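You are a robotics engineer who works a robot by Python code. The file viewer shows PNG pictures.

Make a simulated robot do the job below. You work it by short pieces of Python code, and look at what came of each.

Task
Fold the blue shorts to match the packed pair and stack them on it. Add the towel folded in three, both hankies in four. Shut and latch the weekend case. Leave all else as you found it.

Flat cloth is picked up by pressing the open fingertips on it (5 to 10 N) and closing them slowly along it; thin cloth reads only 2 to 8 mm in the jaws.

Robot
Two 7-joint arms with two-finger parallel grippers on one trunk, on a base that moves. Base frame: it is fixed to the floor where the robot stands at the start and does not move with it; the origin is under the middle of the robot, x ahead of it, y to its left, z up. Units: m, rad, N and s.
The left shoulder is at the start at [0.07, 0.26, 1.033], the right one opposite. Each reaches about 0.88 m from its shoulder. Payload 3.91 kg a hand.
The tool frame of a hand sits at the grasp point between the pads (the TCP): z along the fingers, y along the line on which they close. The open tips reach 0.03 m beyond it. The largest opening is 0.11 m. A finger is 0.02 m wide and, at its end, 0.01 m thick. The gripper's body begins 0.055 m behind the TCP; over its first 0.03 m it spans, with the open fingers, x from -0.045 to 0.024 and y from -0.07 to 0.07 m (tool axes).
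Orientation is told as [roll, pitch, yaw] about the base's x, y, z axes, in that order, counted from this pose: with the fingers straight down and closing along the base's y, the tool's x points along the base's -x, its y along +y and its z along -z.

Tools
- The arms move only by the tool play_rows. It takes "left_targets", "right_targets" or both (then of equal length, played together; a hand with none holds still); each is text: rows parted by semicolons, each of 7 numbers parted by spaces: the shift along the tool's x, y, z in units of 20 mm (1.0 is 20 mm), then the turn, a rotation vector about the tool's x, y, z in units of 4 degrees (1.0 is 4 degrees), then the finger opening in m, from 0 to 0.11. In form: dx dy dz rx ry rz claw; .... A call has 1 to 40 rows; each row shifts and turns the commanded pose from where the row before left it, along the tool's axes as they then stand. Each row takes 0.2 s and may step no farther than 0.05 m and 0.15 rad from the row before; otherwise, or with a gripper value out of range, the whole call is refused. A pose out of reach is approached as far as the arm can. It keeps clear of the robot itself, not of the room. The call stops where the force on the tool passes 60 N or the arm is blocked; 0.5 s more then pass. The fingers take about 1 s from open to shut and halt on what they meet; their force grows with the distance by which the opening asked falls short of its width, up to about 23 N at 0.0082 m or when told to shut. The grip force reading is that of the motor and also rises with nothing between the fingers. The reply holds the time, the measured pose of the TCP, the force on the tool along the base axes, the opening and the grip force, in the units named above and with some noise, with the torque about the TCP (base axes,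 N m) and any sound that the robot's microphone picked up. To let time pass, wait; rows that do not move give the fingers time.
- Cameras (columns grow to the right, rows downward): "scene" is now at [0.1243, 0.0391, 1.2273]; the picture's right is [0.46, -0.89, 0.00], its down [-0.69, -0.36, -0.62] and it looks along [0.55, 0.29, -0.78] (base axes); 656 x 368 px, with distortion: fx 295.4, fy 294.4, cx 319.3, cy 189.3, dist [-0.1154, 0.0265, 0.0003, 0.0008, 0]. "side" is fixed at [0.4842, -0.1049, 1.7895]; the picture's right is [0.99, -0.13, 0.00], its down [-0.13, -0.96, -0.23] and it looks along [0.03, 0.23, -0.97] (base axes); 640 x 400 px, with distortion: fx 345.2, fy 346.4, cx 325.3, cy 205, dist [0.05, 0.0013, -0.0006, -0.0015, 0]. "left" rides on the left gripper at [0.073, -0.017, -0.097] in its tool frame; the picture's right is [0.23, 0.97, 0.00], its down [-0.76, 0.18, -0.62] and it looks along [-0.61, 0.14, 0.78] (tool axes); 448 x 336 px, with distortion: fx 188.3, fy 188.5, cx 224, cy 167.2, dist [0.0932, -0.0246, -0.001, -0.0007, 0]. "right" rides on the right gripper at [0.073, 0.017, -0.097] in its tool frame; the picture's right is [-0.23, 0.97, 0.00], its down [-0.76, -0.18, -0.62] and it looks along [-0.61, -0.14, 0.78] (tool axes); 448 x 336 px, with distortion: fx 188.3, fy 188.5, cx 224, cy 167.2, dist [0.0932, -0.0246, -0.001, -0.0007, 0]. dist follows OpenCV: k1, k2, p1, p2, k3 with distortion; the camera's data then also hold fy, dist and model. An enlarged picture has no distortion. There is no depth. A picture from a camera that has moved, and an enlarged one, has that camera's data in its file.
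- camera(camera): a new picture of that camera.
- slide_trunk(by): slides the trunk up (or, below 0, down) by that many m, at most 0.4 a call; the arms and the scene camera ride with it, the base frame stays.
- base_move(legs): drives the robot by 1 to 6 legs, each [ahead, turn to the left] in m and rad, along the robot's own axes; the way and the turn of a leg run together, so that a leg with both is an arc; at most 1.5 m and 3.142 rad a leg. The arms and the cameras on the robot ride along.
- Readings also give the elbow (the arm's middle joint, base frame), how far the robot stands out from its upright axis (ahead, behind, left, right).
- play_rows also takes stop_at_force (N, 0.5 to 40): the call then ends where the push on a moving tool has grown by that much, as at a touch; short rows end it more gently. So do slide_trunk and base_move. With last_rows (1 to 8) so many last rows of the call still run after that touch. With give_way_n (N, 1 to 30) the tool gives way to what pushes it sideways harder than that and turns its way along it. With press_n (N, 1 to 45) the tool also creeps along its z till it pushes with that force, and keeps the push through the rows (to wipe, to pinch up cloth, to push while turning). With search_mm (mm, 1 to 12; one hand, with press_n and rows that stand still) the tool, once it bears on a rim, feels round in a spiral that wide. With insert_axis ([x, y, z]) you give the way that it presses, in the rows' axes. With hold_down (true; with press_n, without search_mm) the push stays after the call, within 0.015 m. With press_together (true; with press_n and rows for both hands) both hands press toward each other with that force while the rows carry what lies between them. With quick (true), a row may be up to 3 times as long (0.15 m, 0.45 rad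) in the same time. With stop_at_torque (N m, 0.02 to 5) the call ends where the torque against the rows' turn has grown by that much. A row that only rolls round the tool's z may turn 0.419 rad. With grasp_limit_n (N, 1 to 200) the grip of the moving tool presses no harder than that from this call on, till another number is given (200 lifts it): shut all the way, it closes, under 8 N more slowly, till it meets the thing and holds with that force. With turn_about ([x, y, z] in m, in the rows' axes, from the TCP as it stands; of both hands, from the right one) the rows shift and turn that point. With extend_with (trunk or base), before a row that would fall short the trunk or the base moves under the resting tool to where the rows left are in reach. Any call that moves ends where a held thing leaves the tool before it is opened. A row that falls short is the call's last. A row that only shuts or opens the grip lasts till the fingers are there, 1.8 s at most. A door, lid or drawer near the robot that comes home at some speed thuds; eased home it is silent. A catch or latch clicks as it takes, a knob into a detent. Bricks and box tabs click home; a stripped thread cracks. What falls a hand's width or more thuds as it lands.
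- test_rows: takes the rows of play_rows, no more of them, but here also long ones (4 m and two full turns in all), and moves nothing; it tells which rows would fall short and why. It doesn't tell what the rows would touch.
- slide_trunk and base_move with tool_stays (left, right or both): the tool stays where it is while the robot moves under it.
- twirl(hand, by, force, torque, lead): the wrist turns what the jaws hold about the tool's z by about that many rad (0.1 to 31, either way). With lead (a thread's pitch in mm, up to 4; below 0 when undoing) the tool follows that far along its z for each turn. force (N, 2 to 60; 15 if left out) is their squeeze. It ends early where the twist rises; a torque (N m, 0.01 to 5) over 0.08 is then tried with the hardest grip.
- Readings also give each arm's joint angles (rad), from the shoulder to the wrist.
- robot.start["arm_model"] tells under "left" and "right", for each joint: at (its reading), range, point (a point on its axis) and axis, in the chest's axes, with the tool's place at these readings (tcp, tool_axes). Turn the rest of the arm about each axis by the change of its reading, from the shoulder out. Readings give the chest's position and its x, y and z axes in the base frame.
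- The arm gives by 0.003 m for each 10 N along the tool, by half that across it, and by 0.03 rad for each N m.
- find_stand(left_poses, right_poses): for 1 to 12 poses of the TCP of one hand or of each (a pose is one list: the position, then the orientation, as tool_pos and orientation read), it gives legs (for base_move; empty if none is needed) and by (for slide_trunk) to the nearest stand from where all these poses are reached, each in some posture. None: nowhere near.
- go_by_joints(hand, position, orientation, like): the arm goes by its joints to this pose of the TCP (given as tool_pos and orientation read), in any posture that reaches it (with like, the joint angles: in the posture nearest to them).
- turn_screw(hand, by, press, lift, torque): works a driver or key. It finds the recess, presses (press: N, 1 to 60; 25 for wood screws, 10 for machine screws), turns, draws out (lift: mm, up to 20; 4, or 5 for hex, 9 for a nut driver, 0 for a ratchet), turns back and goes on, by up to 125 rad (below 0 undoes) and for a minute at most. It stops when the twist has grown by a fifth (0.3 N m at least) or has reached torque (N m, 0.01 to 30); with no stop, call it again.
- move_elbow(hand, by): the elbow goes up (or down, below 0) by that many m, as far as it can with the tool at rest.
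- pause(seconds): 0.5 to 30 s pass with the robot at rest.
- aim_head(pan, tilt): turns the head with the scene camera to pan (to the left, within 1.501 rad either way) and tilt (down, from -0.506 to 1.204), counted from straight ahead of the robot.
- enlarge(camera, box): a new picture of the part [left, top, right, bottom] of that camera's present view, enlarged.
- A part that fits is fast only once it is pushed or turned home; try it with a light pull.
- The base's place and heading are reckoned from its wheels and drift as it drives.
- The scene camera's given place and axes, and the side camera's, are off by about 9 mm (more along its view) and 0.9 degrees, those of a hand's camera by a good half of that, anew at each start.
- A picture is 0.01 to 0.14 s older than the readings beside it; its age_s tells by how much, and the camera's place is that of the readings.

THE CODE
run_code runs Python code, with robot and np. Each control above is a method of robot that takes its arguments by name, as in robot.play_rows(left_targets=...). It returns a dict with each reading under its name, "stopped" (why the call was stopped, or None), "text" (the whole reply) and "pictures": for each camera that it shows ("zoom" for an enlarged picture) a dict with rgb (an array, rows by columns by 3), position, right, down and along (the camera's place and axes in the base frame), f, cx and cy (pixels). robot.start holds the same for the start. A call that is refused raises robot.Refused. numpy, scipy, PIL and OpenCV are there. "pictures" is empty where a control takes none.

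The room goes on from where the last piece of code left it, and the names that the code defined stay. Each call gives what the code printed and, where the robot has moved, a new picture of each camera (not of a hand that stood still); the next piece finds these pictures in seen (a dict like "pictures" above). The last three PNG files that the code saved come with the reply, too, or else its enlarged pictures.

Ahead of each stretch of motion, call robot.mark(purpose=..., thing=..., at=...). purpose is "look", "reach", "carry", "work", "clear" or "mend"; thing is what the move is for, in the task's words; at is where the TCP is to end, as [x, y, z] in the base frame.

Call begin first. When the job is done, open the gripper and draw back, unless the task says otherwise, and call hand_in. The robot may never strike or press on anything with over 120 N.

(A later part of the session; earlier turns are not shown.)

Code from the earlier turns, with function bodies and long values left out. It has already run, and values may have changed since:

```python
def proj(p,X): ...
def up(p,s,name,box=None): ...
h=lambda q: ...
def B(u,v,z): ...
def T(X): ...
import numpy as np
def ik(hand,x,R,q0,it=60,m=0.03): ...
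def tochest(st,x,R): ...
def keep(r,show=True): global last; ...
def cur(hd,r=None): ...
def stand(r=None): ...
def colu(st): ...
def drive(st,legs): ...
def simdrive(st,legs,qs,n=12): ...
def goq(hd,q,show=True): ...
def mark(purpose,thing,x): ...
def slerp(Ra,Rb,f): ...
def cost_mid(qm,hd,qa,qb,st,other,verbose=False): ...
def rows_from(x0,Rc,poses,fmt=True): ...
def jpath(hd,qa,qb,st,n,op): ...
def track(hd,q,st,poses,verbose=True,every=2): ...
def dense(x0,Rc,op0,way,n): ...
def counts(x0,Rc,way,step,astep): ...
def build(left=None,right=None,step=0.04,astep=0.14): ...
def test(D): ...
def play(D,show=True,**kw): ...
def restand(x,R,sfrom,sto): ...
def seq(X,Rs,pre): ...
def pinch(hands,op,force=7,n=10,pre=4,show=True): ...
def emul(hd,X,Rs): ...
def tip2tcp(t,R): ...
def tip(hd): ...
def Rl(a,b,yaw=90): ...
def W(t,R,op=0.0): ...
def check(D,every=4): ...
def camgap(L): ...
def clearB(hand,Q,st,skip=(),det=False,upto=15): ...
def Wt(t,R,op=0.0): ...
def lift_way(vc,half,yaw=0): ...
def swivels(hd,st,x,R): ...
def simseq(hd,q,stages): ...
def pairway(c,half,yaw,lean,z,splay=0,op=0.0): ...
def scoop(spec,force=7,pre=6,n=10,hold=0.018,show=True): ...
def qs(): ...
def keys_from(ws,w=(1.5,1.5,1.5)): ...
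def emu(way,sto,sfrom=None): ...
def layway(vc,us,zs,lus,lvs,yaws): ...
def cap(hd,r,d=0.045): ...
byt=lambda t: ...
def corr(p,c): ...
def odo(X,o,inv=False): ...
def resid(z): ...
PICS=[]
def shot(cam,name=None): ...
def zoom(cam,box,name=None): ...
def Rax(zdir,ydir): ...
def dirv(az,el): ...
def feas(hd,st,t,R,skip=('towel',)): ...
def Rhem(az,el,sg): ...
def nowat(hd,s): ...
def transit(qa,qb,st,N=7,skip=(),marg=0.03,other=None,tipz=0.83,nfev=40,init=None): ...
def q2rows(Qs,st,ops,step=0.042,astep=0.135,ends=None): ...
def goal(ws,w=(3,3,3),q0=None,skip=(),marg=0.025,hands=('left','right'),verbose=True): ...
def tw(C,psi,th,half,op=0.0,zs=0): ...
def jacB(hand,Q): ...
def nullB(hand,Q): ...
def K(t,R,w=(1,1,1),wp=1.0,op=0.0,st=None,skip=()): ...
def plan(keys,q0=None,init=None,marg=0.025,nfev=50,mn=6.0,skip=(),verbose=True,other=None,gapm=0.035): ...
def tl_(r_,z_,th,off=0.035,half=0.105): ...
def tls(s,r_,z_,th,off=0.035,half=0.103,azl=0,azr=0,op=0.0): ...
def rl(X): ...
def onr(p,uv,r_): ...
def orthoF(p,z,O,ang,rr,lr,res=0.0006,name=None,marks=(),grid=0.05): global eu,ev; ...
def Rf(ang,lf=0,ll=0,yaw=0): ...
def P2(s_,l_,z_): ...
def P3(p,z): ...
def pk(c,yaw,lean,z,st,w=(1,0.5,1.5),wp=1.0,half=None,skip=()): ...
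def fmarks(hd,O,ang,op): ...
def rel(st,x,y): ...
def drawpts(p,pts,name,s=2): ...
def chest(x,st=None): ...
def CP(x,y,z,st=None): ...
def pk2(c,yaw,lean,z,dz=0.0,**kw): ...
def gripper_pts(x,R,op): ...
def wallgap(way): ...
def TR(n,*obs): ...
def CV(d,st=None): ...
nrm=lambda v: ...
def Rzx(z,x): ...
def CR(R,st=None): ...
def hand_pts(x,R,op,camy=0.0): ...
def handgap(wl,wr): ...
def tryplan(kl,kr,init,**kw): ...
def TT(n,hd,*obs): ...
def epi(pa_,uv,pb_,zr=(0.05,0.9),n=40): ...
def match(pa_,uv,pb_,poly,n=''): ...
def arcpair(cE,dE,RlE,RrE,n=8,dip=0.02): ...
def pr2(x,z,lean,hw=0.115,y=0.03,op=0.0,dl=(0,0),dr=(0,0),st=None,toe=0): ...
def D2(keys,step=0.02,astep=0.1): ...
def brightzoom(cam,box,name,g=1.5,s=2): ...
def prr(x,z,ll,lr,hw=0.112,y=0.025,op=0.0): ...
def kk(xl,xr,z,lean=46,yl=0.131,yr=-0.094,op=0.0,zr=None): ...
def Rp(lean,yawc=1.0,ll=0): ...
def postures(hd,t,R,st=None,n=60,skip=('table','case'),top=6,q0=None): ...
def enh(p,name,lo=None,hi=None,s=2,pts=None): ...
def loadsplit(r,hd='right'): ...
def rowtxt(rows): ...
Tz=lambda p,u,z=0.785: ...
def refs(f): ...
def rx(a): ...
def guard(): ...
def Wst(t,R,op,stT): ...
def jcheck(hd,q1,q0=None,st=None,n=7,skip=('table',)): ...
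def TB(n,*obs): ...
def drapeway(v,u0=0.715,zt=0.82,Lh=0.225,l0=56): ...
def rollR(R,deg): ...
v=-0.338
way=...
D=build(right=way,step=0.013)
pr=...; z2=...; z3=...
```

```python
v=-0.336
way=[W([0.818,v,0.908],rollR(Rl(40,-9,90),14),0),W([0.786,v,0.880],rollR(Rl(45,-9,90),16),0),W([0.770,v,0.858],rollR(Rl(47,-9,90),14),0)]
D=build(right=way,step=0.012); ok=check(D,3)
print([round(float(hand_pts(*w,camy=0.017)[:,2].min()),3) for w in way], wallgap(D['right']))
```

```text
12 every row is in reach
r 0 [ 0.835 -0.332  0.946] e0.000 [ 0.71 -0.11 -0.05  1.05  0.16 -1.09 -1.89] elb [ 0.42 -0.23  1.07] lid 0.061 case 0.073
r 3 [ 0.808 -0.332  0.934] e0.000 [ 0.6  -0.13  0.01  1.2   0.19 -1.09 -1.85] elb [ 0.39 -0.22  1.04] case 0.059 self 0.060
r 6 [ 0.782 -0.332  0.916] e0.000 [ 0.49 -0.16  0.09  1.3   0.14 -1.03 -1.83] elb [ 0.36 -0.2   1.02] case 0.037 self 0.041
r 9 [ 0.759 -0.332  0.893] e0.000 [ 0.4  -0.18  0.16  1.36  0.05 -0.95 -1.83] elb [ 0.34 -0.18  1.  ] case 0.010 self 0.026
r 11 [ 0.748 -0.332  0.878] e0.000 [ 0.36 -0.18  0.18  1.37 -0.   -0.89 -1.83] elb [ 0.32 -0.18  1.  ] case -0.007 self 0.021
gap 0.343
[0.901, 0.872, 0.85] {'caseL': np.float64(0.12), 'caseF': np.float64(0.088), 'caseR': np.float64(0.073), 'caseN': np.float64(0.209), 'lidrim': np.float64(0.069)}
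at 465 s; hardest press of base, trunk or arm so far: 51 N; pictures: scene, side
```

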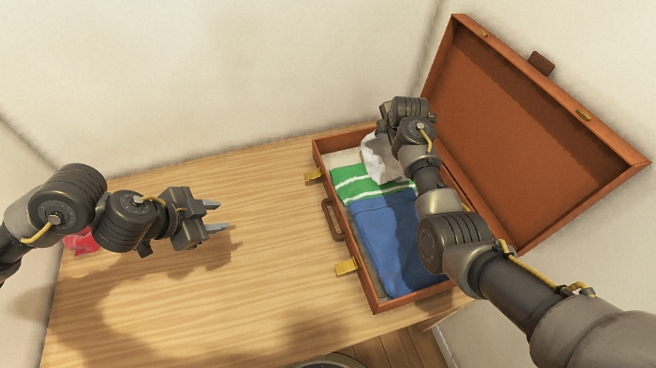

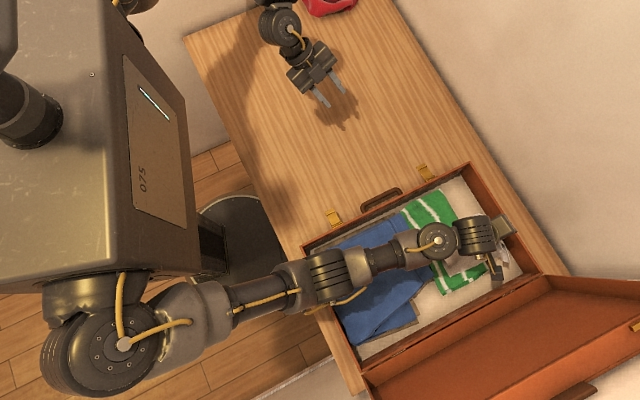

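```python
mark('work','white hanky',way[-1][0])
keep(robot.move_elbow(hand='right',by=0.022)); print(T(last['right_elbow']))
D=build(right=way,step=0.012); ok=check(D,3)
```

```text
t 466.1 stopped: None stand [ 0.162  0.076 -0.298  1.333]
  l [0.6504 0.1642 1.0122] lean [ 25. -34.] yaw-79 open 0.04 grip 0.1 F [-0.4 -0.1 -0.4] q [ 0.65  0.93 -0.79  2.36 -1.2  -0.68  1.31] rail 0.079
  r [ 0.8447 -0.3322  0.9493] lean [ 36. -11.] yaw94 open 0.0022 grip 22.8 F [ 0.8  0.2 -0.2] q [ 0.79 -0.24  0.17  0.95  0.45 -1.   -2.38] lid 0.061
   > hardest press of base, trunk or arm so far: 51 N
[ 0.4472 -0.1938  1.095 ]
12 every row is in reach
r 0 [ 0.835 -0.332  0.946] e0.000 [ 0.75 -0.26  0.19  1.01  0.46 -1.01 -2.37] elb [ 0.44 -0.19  1.09] lid 0.062 self 0.070
r 3 [ 0.808 -0.332  0.934] e0.000 [ 0.66 -0.31  0.27  1.17  0.46 -1.01 -2.34] elb [ 0.42 -0.16  1.06] self 0.051 case 0.059
r 6 [ 0.782 -0.332  0.916] e0.000 [ 0.56 -0.35  0.36  1.29  0.35 -0.97 -2.31] elb [ 0.39 -0.14  1.04] self 0.032 case 0.037
r 9 [ 0.759 -0.332  0.893] e0.000 [ 0.46 -0.35  0.4   1.36  0.17 -0.93 -2.2 ] elb [ 0.36 -0.13  1.02] case 0.010 self 0.015
r 11 [ 0.748 -0.332  0.878] e0.000 [ 0.42 -0.35  0.43  1.37  0.08 -0.89 -2.19] elb [ 0.35 -0.13  1.02] case -0.007 self 0.008
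gap 0.280
at 466 s; hardest press of base, trunk or arm so far: 51 N; pictures: scene, side
```

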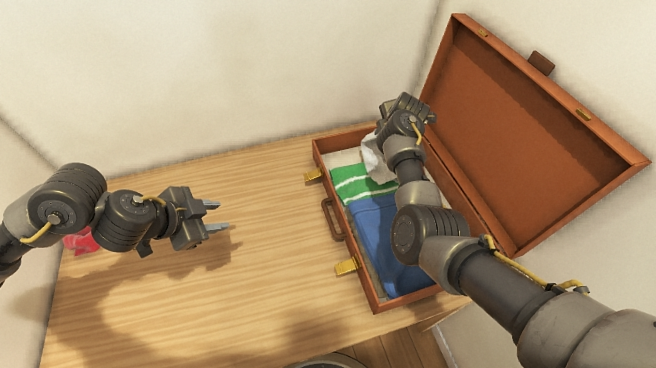

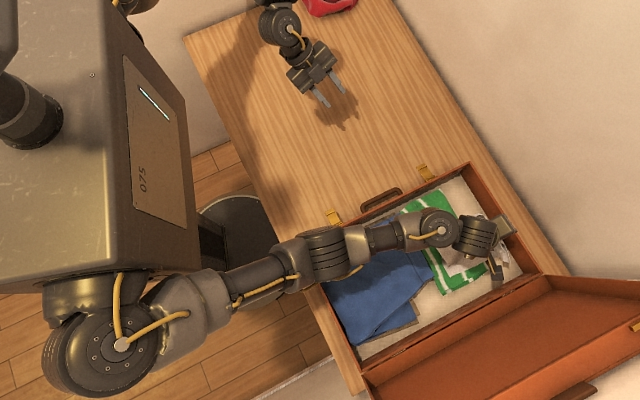

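```python
keep(robot.move_elbow(hand='right',by=-0.05)); print(T(last['right_elbow']))
D=build(right=way,step=0.012); ok=check(D,3)
```

```text
t 467.3 stopped: None stand [ 0.162  0.075 -0.298  1.334]
  l [0.6503 0.1639 1.0123] lean [ 26. -34.] yaw-78 open 0.04 grip 0.0 F [-0.4 -0.2 -0.4] q [ 0.65  0.93 -0.79  2.36 -1.2  -0.68  1.31] rail 0.079
  r [ 0.8443 -0.3332  0.949 ] lean [ 36. -11.] yaw94 open 0.0022 grip 22.7 F [ 0.5  0.3 -0.3] q [ 0.75 -0.13 -0.03  0.98  0.22 -1.07 -2.01] lid 0.061
   > right hand out of reach, approached as far as the arm can: row 1
   > hardest press of base, trunk or arm so far: 51 N
[ 0.4324 -0.2279  1.08  ]
12 every row is in reach
r 0 [ 0.835 -0.333  0.945] e0.000 [ 0.71 -0.14 -0.01  1.04  0.23 -1.08 -2.  ] elb [ 0.42 -0.22  1.07] lid 0.061 case 0.073
r 3 [ 0.808 -0.332  0.934] e0.000 [ 0.61 -0.17  0.06  1.19  0.25 -1.08 -1.96] elb [ 0.4  -0.2   1.04] self 0.057 case 0.059
r 6 [ 0.782 -0.332  0.916] e0.000 [ 0.5  -0.21  0.14  1.3   0.2  -1.02 -1.94] elb [ 0.37 -0.18  1.02] self 0.037 case 0.037
r 9 [ 0.759 -0.332  0.893] e0.000 [ 0.42 -0.23  0.22  1.36  0.09 -0.94 -1.93] elb [ 0.34 -0.17  1.01] case 0.010 self 0.020
r 11 [ 0.748 -0.332  0.878] e0.000 [ 0.38 -0.23  0.25  1.37  0.02 -0.89 -1.94] elb [ 0.33 -0.17  1.  ] case -0.007 self 0.014
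gap 0.329
at 467 s; hardest press of base, trunk or arm so far: 51 N; pictures: scene, side
```

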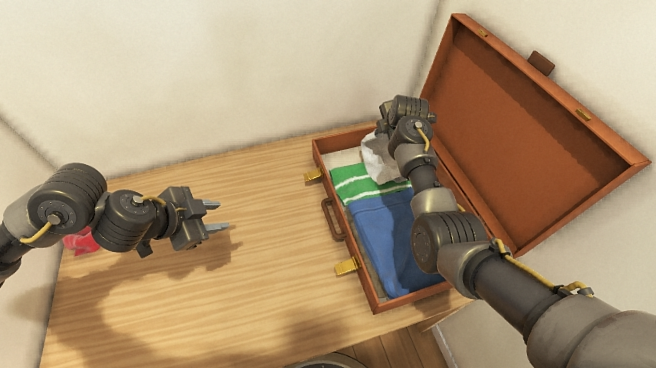

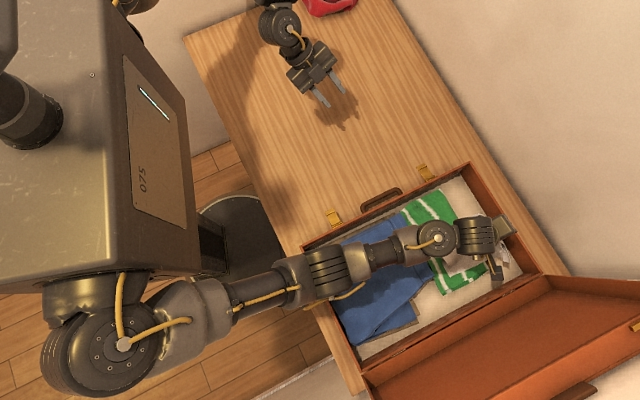

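```python
way=[W([0.818,v,0.908],rollR(Rl(39,-10,90),12),0),W([0.786,v,0.880],rollR(Rl(43,-10,90),13),0),W([0.770,v,0.858],rollR(Rl(45,-10,90),11),0)]
D=build(right=way,step=0.012)
if check(D,11):
    play(D)
    z3=brightzoom('scene',[350,125,450,205],'a.png',1.15); z2=brightzoom('side',[410,200,520,305],'c.png',1.1); pr=shot('right'); up(pr,2,'b.png')
```

```text
12 every row is in reach
r 0 [ 0.835 -0.333  0.945] e0.000 [ 0.71 -0.14 -0.02  1.04  0.23 -1.08 -2.  ] elb [ 0.42 -0.22  1.07] lid 0.061 case 0.073
r 11 [ 0.749 -0.331  0.879] e0.000 [ 0.38 -0.2   0.17  1.36  0.09 -0.92 -1.96] elb [ 0.33 -0.18  1.  ] case -0.005 self 0.019
gap 0.334
t 470.9 stopped: None stand [ 0.162  0.075 -0.298  1.334]
  l [0.6502 0.164  1.0123] lean [ 26. -34.] yaw-78 open 0.04 grip 0.1 F [-0.4 -0.3 -0.4] q [ 0.65  0.93 -0.79  2.36 -1.2  -0.68  1.31] rail 0.079
  r [ 0.7489 -0.3323  0.879 ] lean [ 45. -13.] yaw80 open 0.0022 grip 22.4 F [0.8 0.2 0. ] q [ 0.38 -0.18  0.14  1.36  0.08 -0.92 -1.92] case -0.004
   > right joints allow a turn about the tool's z of: [0.0, -3.84]
   > hardest press of base, trunk or arm so far: 51 N
at 471 s; hardest press of base, trunk or arm so far: 51 N; pictures: scene, right, side, a.png, c.png, b.png
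```

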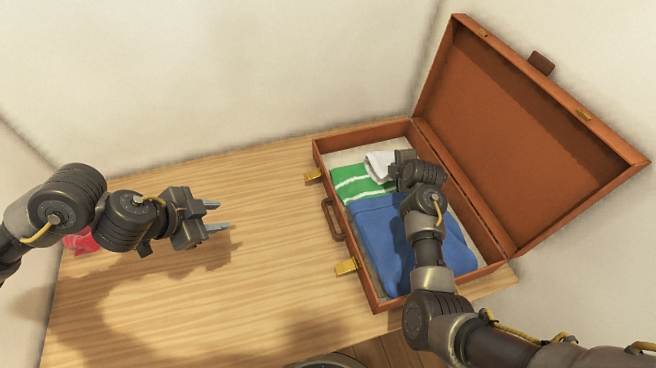

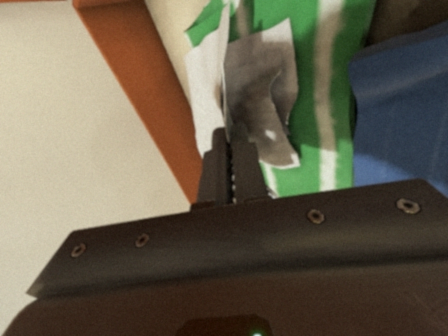

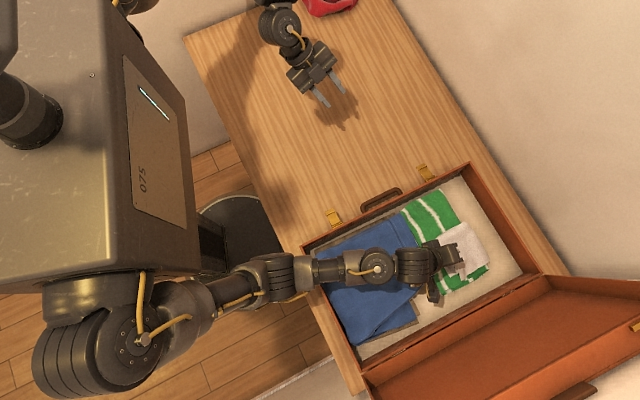

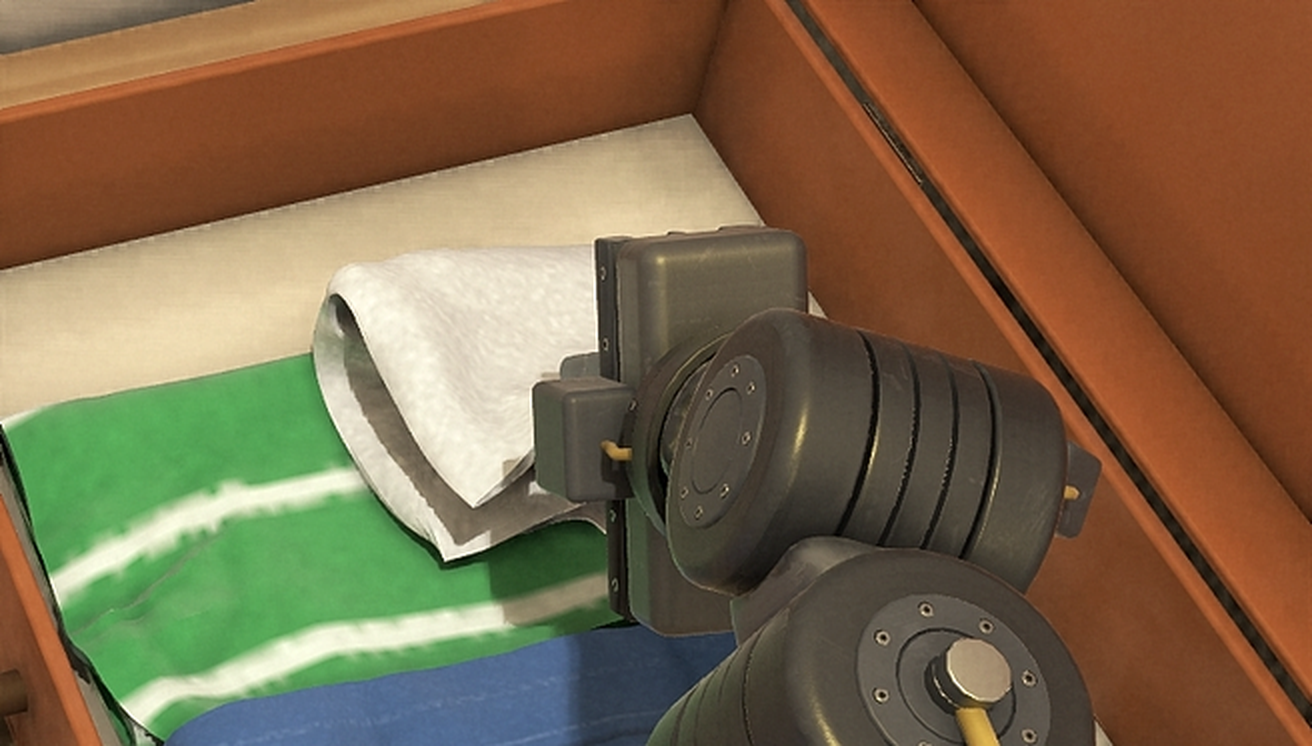

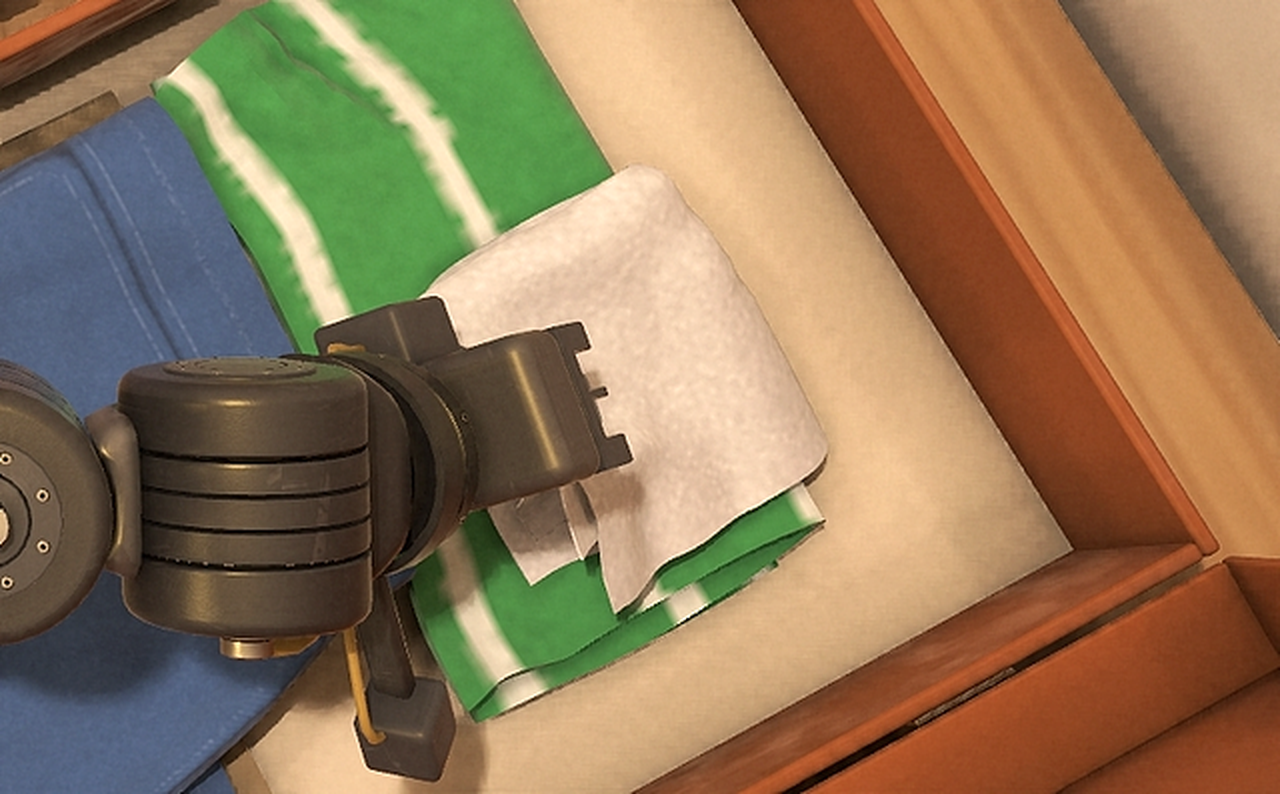

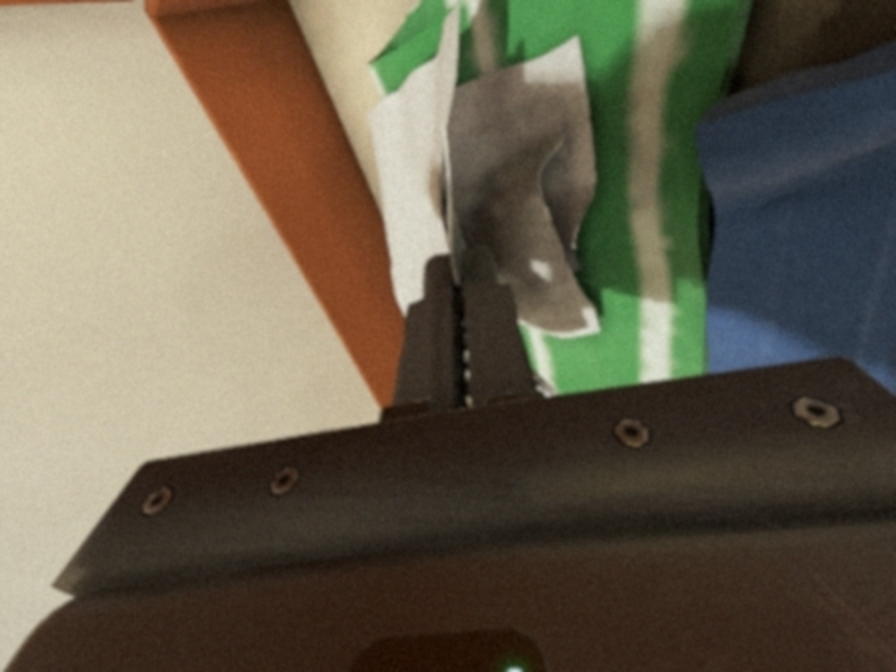

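```python
Rfin=rollR(Rl(44,-9,90),2); tf=np.array([0.764,-0.333,0.842])
way=[W(tf,Rfin,0)]
print(hand_pts(*way[0],camy=0.017)[:,2].min())
D=build(right=way,step=0.008)
if check(D,11):
    play(D,show=False)
    x,R=cur('right'); t0=tip('right')
    D=build(right=[W(t0+[-0.036,0,0.010],R,0.016),W(t0+[-0.055,0.005,0.06],Rl(42,-12,92),0.02)],step=0.012)
    D['right']=[(x,R,0.015)]+[(a,b,max(c,0.015)) for a,b,c in D['right']]
    if check(D,11):
        mark('clear','white hanky',D['right'][-1][0]); play(D)
    z3=brightzoom('scene',[350,125,450,205],'a.png',1.15); z2=brightzoom('side',[410,200,520,305],'c.png',1.1); pr=shot('right'); up(pr,2,'b.png')
```

```text
0.833865416931632
3 every row is in reach
r 0 [ 0.747 -0.331  0.874] e0.000 [ 0.37 -0.17  0.13  1.36  0.06 -0.92 -1.94] elb [ 0.33 -0.19  1.  ] case -0.010 self 0.023
r 2 [ 0.743 -0.329  0.863] e0.000 [ 0.36 -0.14  0.11  1.34  0.03 -0.91 -1.98] elb [ 0.32 -0.19  0.99] case -0.019 self 0.027
gap 0.357
10 every row is in reach
r 0 [ 0.743 -0.328  0.863] e0.000 [ 0.36 -0.14  0.09  1.34  0.04 -0.91 -1.98] elb [ 0.32 -0.19  0.99] case -0.019 self 0.027
r 9 [ 0.689 -0.322  0.924] e0.000 [ 0.25 -0.06 -0.08  1.71  0.2  -1.19 -2.05] elb [ 0.28 -0.21  0.97] self 0.034 case 0.043
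gap 0.365
t 475.3 stopped: None stand [ 0.162  0.075 -0.298  1.334]
  l [0.6502 0.164  1.0123] lean [ 26. -34.] yaw-78 open 0.04 grip 0.0 F [-0.4 -0.2 -0.7] q [ 0.65  0.93 -0.79  2.36 -1.2  -0.68  1.31] rail 0.079
  r [ 0.6888 -0.3225  0.9232] lean [ 43. -14.] yaw98 open 0.0182 grip 0.0 F [ 0.7  0.6 -0.3] q [ 0.24 -0.06 -0.07  1.7   0.18 -1.18 -2.03] self 0.034
   > right joints allow a turn about the tool's z of: [0.349, -3.84]
   > hardest press of base, trunk or arm so far: 51 N
at 475 s; hardest press of base, trunk or arm so far: 51 N; pictures: scene, right, side, a.png, c.png, b.png
```

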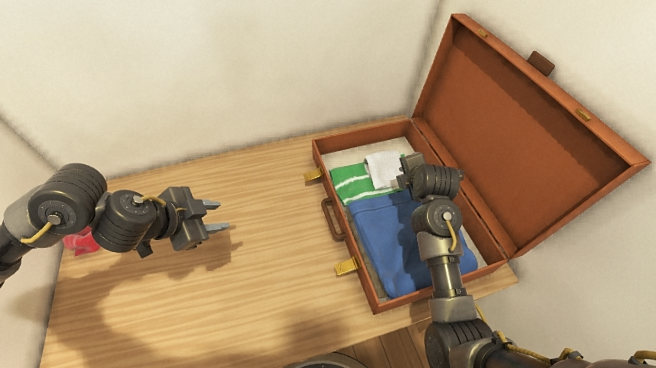

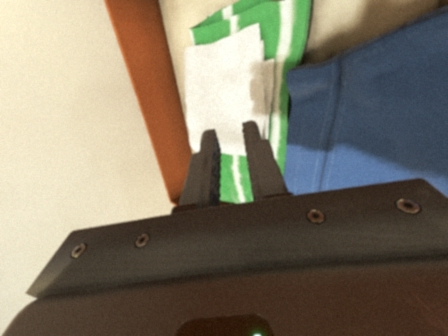

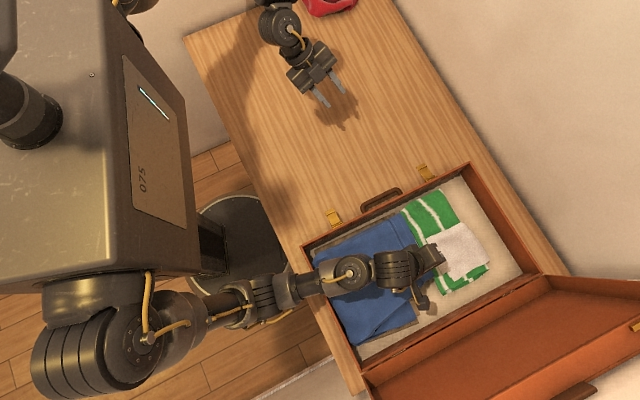

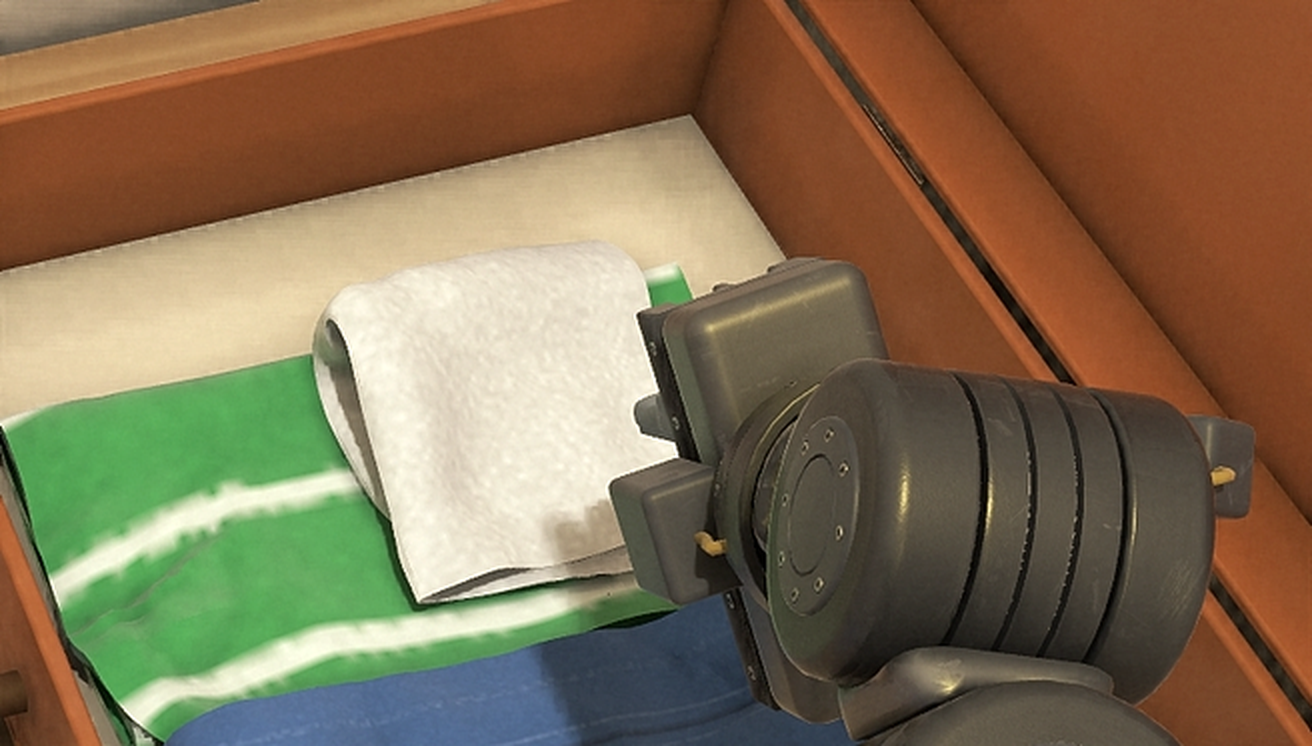

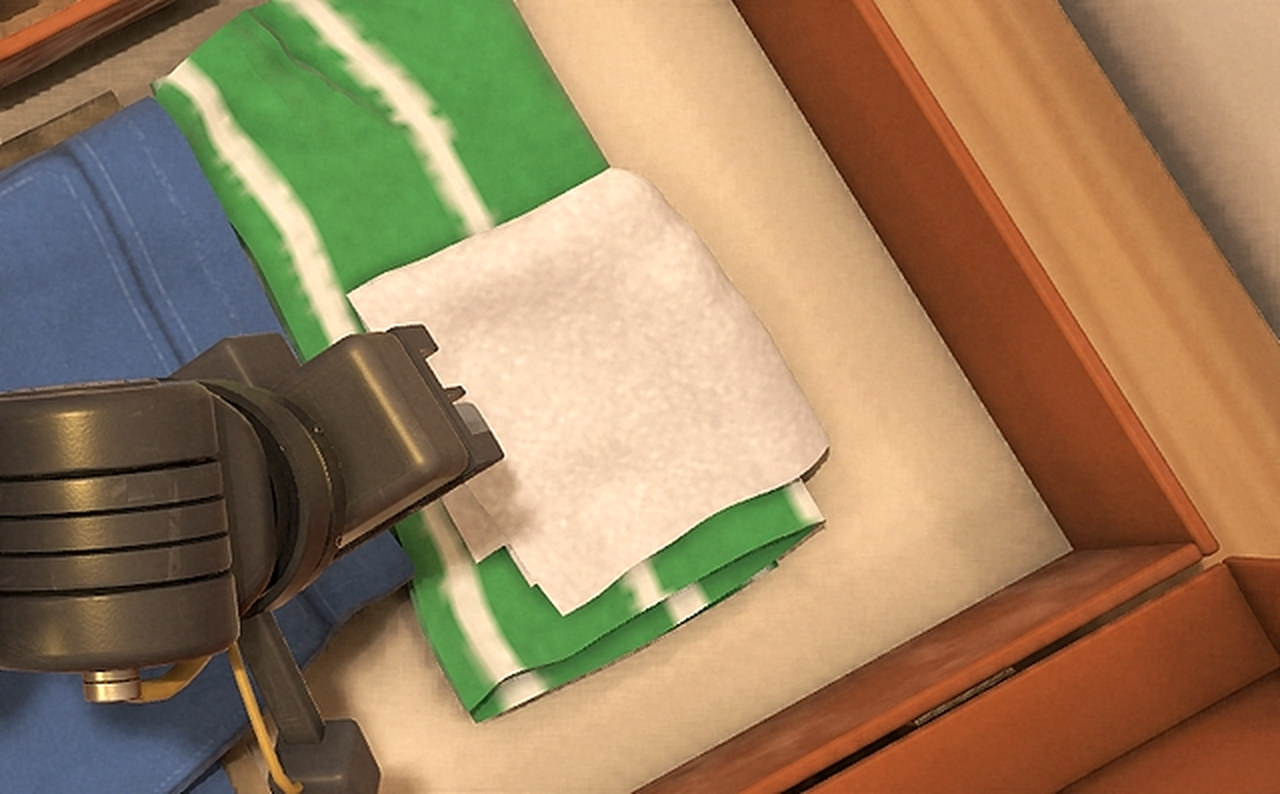

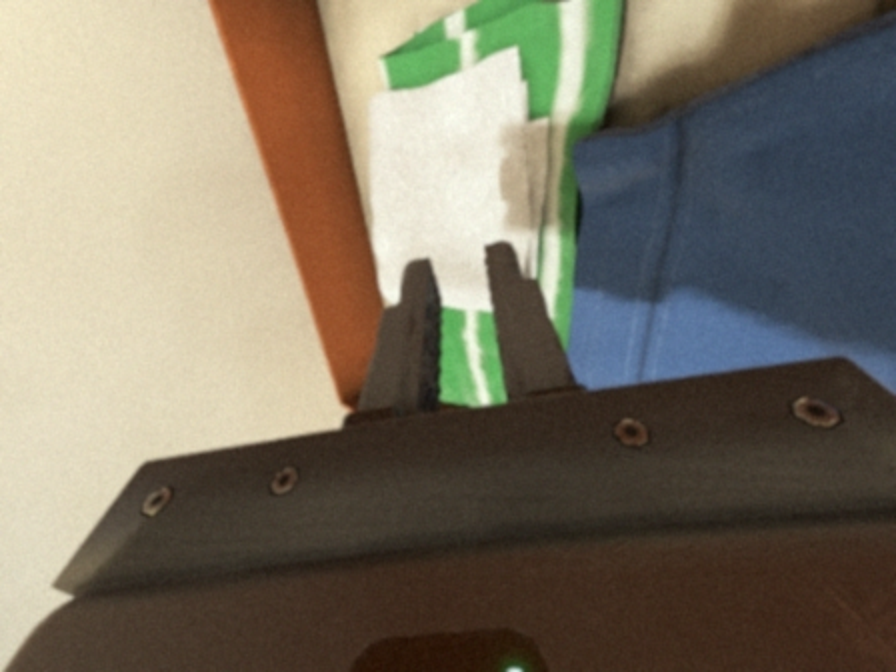

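```python
guard()
for u in [(347,294),(620,168),(830,447),(565,614)]: print(Tz(z2,u,0.83).round(3))
zd=brightzoom('side',[285,0,375,45],'a.png',1.2)
cands=[(i,p['cam'],round(p['t'],1),p['rgb'].shape,np.array(proj(p,B(0.88,0.6,0.80))).ravel().round()) for i,p in enumerate(PICS) if 'cam' in p and i>len(PICS)-400]
vis=[c for c in cands if 0<c[4][0]<c[3][1] and 0<c[4][1]<c[3][0] and c[1] in('left',)]
print(len(PICS)); print(vis[-25:])
```

```text
[ 0.731 -0.266  0.83 ]
[ 0.845 -0.271  0.83 ]
[ 0.858 -0.392  0.83 ]
[ 0.742 -0.4    0.83 ]
273
[(19, 'left', 176.0, (336, 448, 3), array([346., 268.])), (21, 'left', 186.1, (336, 448, 3), array([371., 286.])), (23, 'left', 187.4, (336, 448, 3), array([335., 209.])), (32, 'left', 193.9, (336, 448, 3), array([328.,  54.])), (37, 'left', 193.9, (333, 448, 3), array([441.,  78.])), (39, 'left', 199.4, (336, 448, 3), array([323., 244.])), (42, 'left', 202.3, (336, 448, 3), array([296., 226.])), (50, 'left', 208.1, (336, 448, 3), array([320., 253.])), (51, 'left', 210.0, (336, 448, 3), array([321., 253.])), (55, 'left', 222.2, (336, 448, 3), array([275., 259.])), (57, 'left', 226.9, (336, 448, 3), array([282., 272.])), (106, 'left', 296.8, (336, 448, 3), array([254.,  56.])), (131, 'left', 314.3, (336, 448, 3), array([321., 329.])), (137, 'left', 324.9, (336, 448, 3), array([251., 155.])), (199, 'left', 382.0, (336, 448, 3), array([359.,  21.]))]
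at 475 s; hardest press of base, trunk or arm so far: 51 N; pictures: a.png
```

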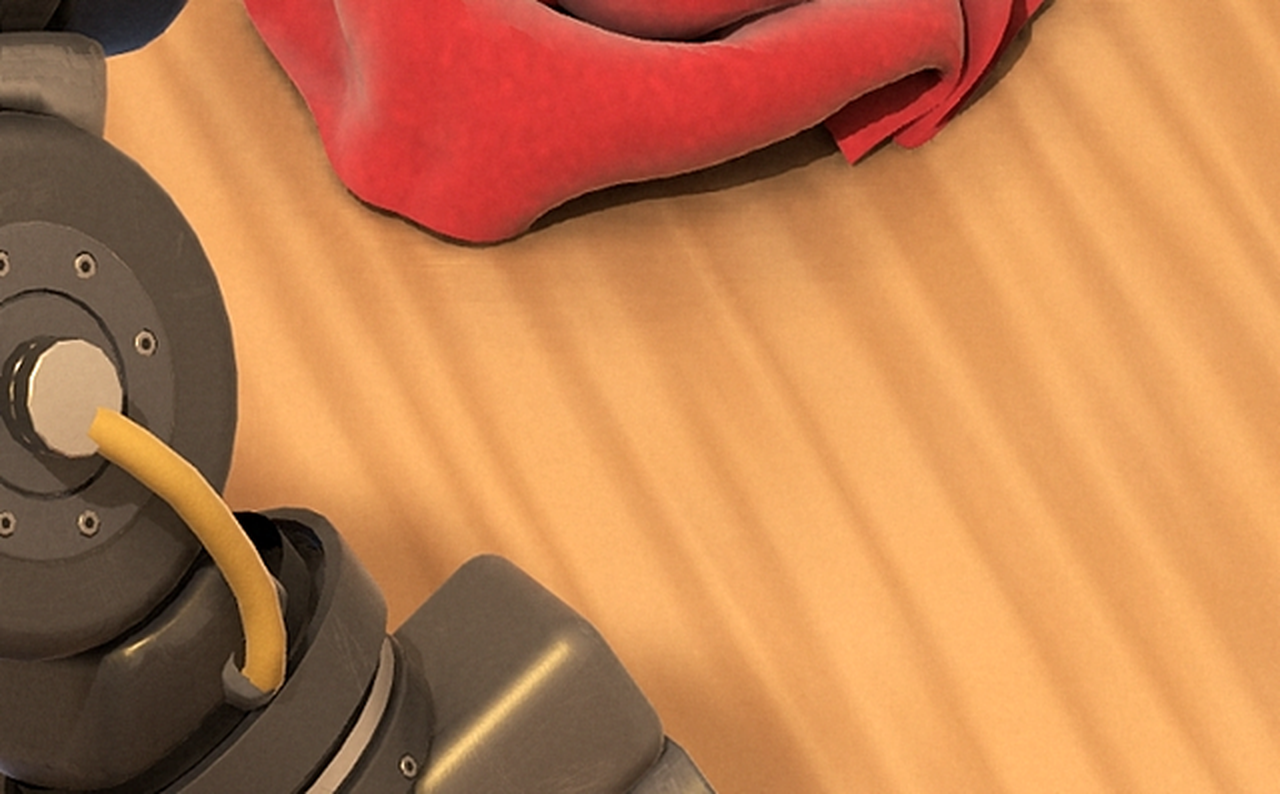

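```python
legs6=[(0.07,0.0),(0.07,0.52)]; st6=drive(stand(),legs6); print(st6,colu(st6))
RLh=Rl(28,8,10); wL=Wst([0.77,0.47,0.94],RLh,0.04,st6)
RRh=Rf(st6[2],50,10,60); wR=Wst(CP(0.47,-0.22,1.0,st6),RRh,0.03,st6)
print(wL[0],wR[0])
xl,Rl1=cur('left'); xr,Rr1=cur('right')
wl=[((xl+wL[0])/2,slerp(Rl1,wL[1],[0.5])[0],0.04),wL]
wr=[(xr+[-0.02,0.03,0.06],slerp(Rr1,wR[1],[0.4])[0],0.025),wR]
D=build(left=wl,right=wr,step=0.03,astep=0.13); ok=check(D,4)
QL=track('left',qs()['left'],stand(),D['left'],verbose=False); QR=track('right',qs()['right'],stand(),D['right'],verbose=False)
simdrive(stand(),legs6,{'left':QL[-1],'right':QR[-1]},3)
```

```text
[0.2977 0.0521 0.2218 1.334 ] 0.26938437066644816
[0.765  0.2068 0.9662] [ 0.5231 -0.2707  1.0189]
11 every row is in reach
l 0 [0.662 0.168 1.008] e0.000 [ 0.65  0.92 -0.8   2.33 -1.21 -0.72  1.4 ] elb [0.55 0.53 1.15] rail 0.081 cam 0.106
l 4 [0.708 0.185 0.989] e0.000 [ 0.73  0.86 -0.86  2.19 -1.33 -0.83  1.83] elb [0.57 0.51 1.15] rail 0.096 cam 0.113
l 8 [0.746 0.2   0.974] e0.000 [ 0.84  0.81 -0.96  2.02 -1.42 -0.86  2.2 ] elb [0.59 0.48 1.16] rail 0.106 cam 0.121
l 10 [0.765 0.207 0.966] e0.000 [ 0.93  0.79 -1.06  1.92 -1.42 -0.84  2.38] elb [0.6  0.47 1.17] rail 0.106 cam 0.124
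r 0 [ 0.685 -0.317  0.935] e0.000 [ 0.24 -0.08 -0.06  1.75  0.2  -1.22 -2.01] elb [ 0.28 -0.2   0.98] self 0.028 case 0.054
r 4 [ 0.669 -0.293  0.983] e0.000 [ 0.23 -0.14 -0.08  1.92  0.35 -1.35 -1.89] elb [ 0.28 -0.17  0.98] self 0.015 cam 0.088
r 8 [ 0.572 -0.278  1.007] e0.000 [ 0.04 -0.35  0.08  2.28  0.46 -1.46 -1.93] elb [ 0.23 -0.08  0.98] self -0.021 cam 0.086
r 10 [ 0.523 -0.271  1.019] e0.000 [-0.04 -0.35  0.03  2.44  0.7  -1.51 -1.97] elb [ 0.2  -0.07  0.98] self -0.020 cam 0.085
gap 0.349
[ 0.16  0.08 -0.3   1.33] col0.143 l [0.76 0.21 0.97] rail 0.106 r [ 0.52 -0.27  1.02] cam 0.085
[ 0.2   0.07 -0.3   1.33] col0.176 l [0.8  0.2  0.97] rail 0.115 r [ 0.56 -0.28  1.02] cam 0.085
[ 0.23  0.05 -0.3   1.33] col0.210 l [0.83 0.19 0.97] rail 0.124 r [ 0.59 -0.29  1.02] cam 0.085
[ 0.23  0.05 -0.3   1.33] col0.210 l [0.83 0.19 0.97] rail 0.124 r [ 0.59 -0.29  1.02] cam 0.085
[ 0.26  0.05 -0.04  1.33] col0.212 l [0.81 0.33 0.97] rail 0.051 r [ 0.7  -0.19  1.02] cam 0.085
[0.3  0.05 0.22 1.33] col0.269 l [0.76 0.47 0.97] rail 0.019 r [ 0.78 -0.07  1.02] cam 0.085
at 475 s; hardest press of base, trunk or arm so far: 51 N; pictures: scene, side
```

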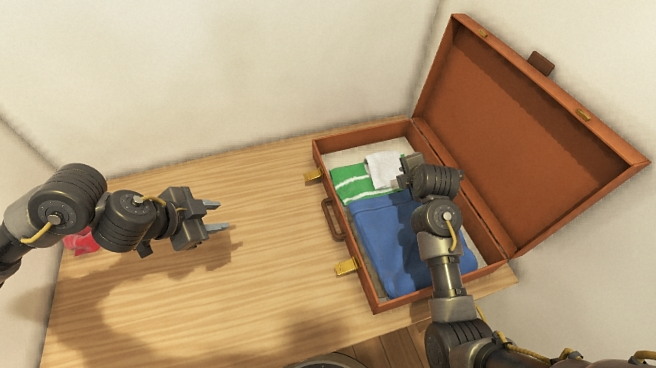

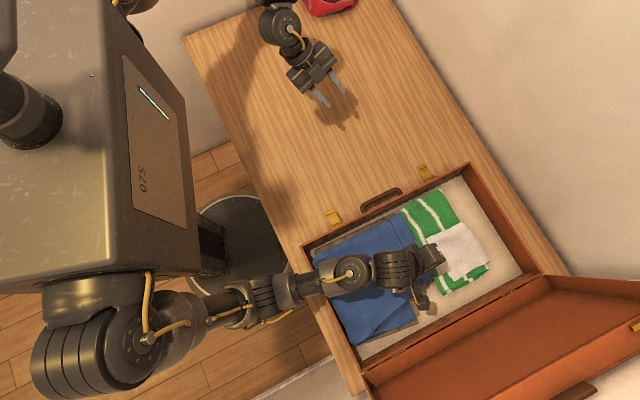

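```python
st6b=st6.copy(); st6b[3]=1.384
tL=np.array([0.78,0.47,0.95]); RLh=Rl(30,10,12)
o=postures('left',tL,RLh,st6b,n=40,top=6)
qL,e=ik('left',*tochest(st6b,tip2tcp(tL,RLh),RLh),np.array([0.3,0.2,-0.1,1.6,-0.2,-1.2,0.1]),m=0.09); print(qL.round(2),e)
jcheck('left',qL)
```

```text
[ 0.62  0.67 -0.7   1.82 -1.35 -1.05  2.06] rail 0.050 wallL 0.065 cam 0.115
   [ 0.31 -0.02  0.4   1.81 -1.42 -1.54  1.  ] cam 0.046 self 0.053 rail 0.123
   [ 0.27 -0.02  0.36  1.84 -1.18 -1.53  0.8 ] cam 0.044 self 0.051 rail 0.135
   [ 0.21 -0.01  0.28  1.88 -0.79 -1.53  0.49] cam 0.036 self 0.050 rail 0.149
   [ 0.3   0.1  -0.28  1.82  1.38 -1.54 -1.11] cam 0.035 self 0.065 rail 0.149
   [ 0.24  0.09 -0.22  1.86  1.03 -1.53 -0.83] cam 0.031 self 0.063 rail 0.149
[ 0.17  0.01  0.15  1.9  -0.31 -1.52  0.15] 3.822362089263696e-06
l [0.661 0.148 0.989] rail 0.079 cam 0.105
l [0.713 0.092 1.031] cam 0.096 rail 0.133
l [0.763 0.073 1.065] cam 0.085 rail 0.171
l [0.808 0.086 1.073] cam 0.072 self 0.146
l [0.834 0.122 1.046] cam 0.057 self 0.115
l [0.831 0.165 0.984] cam 0.042 self 0.083
l [0.788 0.198 0.9  ] cam 0.026 self 0.053
at 475 s; hardest press of base, trunk or arm so far: 51 N; pictures: none, as the robot has not moved
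```

```python
tL=np.array([0.77,0.33,0.95]); RLh=Rl(48,10,10)
qL,e=ik('left',*tochest(st6b,tip2tcp(tL,RLh),RLh),np.array([0.1,0.2,-0.2,2.0,0.0,-1.1,0.1]),m=0.09); print(qL.round(2),e)
jcheck('left',qL,n=4)
mark('reach','red hanky',tip2tcp(tL,RLh)); goq('left',qL)
s=stand(); s[3]=1.384; simdrive(s,legs6,qs(),3)
```

```text
[ 0.03  0.13 -0.63  2.02  0.87 -1.09 -0.31] 1.1482539618014932e-05
l [0.661 0.148 0.989] rail 0.079 cam 0.105
l [0.689 0.013 1.043] cam 0.087 rail 0.166
l [0.744 0.016 1.028] cam 0.068 self 0.121
l [0.71  0.082 0.9  ] cam 0.055 self 0.068
t 478.3 stopped: None stand [ 0.162  0.075 -0.298  1.334]
  l [0.6874 0.0885 0.9197] lean [ 48. -20.] yaw-20 open 0.04 grip 0.0 F [-0.3 -0.3 -0.3] q [ 0.03  0.13 -0.62  2.02  0.85 -1.09 -0.3 ] cam 0.055
  r [ 0.6889 -0.3225  0.9234] lean [ 43. -14.] yaw98 open 0.0182 grip 0.1 F [ 0.6  0.4 -0.2] q [ 0.25 -0.06 -0.07  1.7   0.18 -1.18 -2.03] self 0.034
   > hardest press of base, trunk or arm so far: 51 N
[ 0.16  0.08 -0.3   1.38] col0.143 l [0.69 0.09 0.97] cam 0.055 r [ 0.69 -0.32  0.97] lid 0.074
[ 0.19  0.06 -0.3   1.38] col0.176 l [0.72 0.08 0.97] cam 0.055 r [ 0.72 -0.33  0.97] lid 0.064
[ 0.23  0.05 -0.3   1.38] col0.210 l [0.75 0.07 0.97] cam 0.055 r [ 0.76 -0.34  0.97] lid 0.054
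[ 0.23  0.05 -0.3   1.38] col0.210 l [0.75 0.07 0.97] cam 0.055 r [ 0.76 -0.34  0.97] lid 0.054
[ 0.26  0.05 -0.04  1.38] col0.212 l [0.77 0.2  0.97] cam 0.055 r [ 0.87 -0.2   0.97] case 0.093
[0.3  0.05 0.22 1.38] col0.269 l [0.75 0.32 0.97] cam 0.055 r [ 0.95 -0.03  0.97] cam 0.1
at 478 s; hardest press of base, trunk or arm so far: 51 N; pictures: scene, left, side
```

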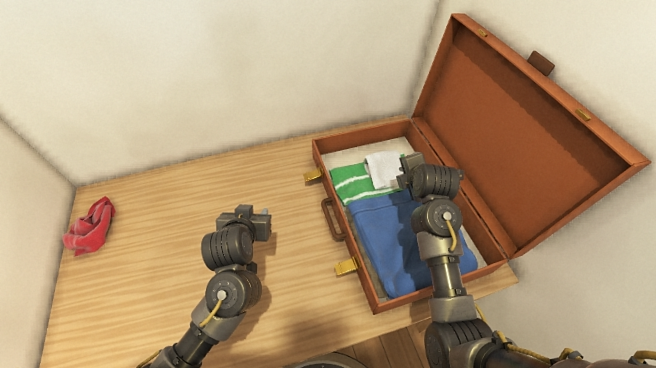

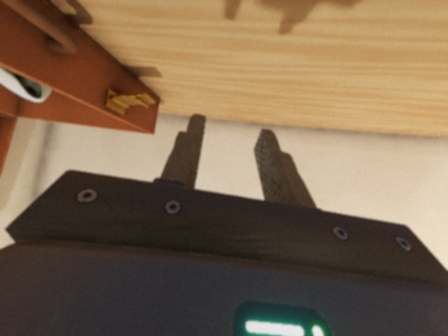

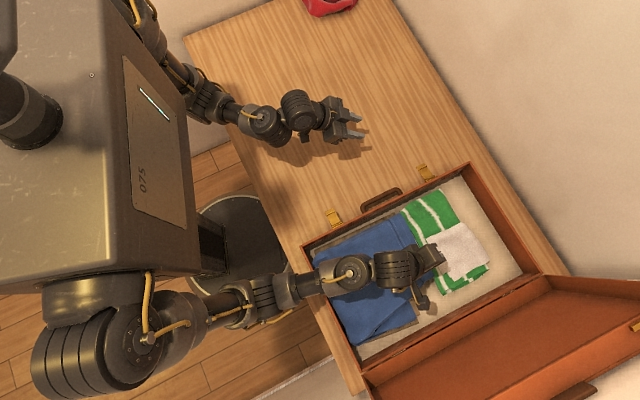

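```python
zA=brightzoom('scene',[45,188,135,263],'a.png',1.25)
mark('reach','red hanky',tip2tcp(tL,RLh))
keep(robot.slide_trunk(by=0.05),False)
keep(robot.base_move(legs=[list(l) for l in legs6]))
ps=shot('scene'); c=np.array(proj(ps,B(0.88,0.6,0.8))).ravel(); print(c)
zB=brightzoom('scene',[c[0]-40,c[1]-32,c[0]+40,c[1]+32],'b.png',1.25)
pl=shot('left'); up(pl,2,'c.png')
```

```text
t 482.8 stopped: None stand [0.302 0.051 0.249 1.383]
  l [0.7446 0.3363 0.97  ] lean [48. 15.] yaw12 open 0.04 grip 0.0 F [-0.1 -0.4 -0.5] q [ 0.04  0.12 -0.63  2.02  0.9  -1.09 -0.35] cam 0.055
  r [ 0.9594 -0.0135  0.9732] lean [43. 14.] yaw130 open 0.0182 grip 0.1 F [ 0.6  0.6 -0.1] q [ 0.25 -0.05 -0.08  1.71  0.18 -1.19 -2.03] self 0.035
   > hardest press of base, trunk or arm so far: 51 N
[204.3344 189.8128]
at 483 s; hardest press of base, trunk or arm so far: 51 N; pictures: scene, right, left, side, a.png, b.png, c.png
```

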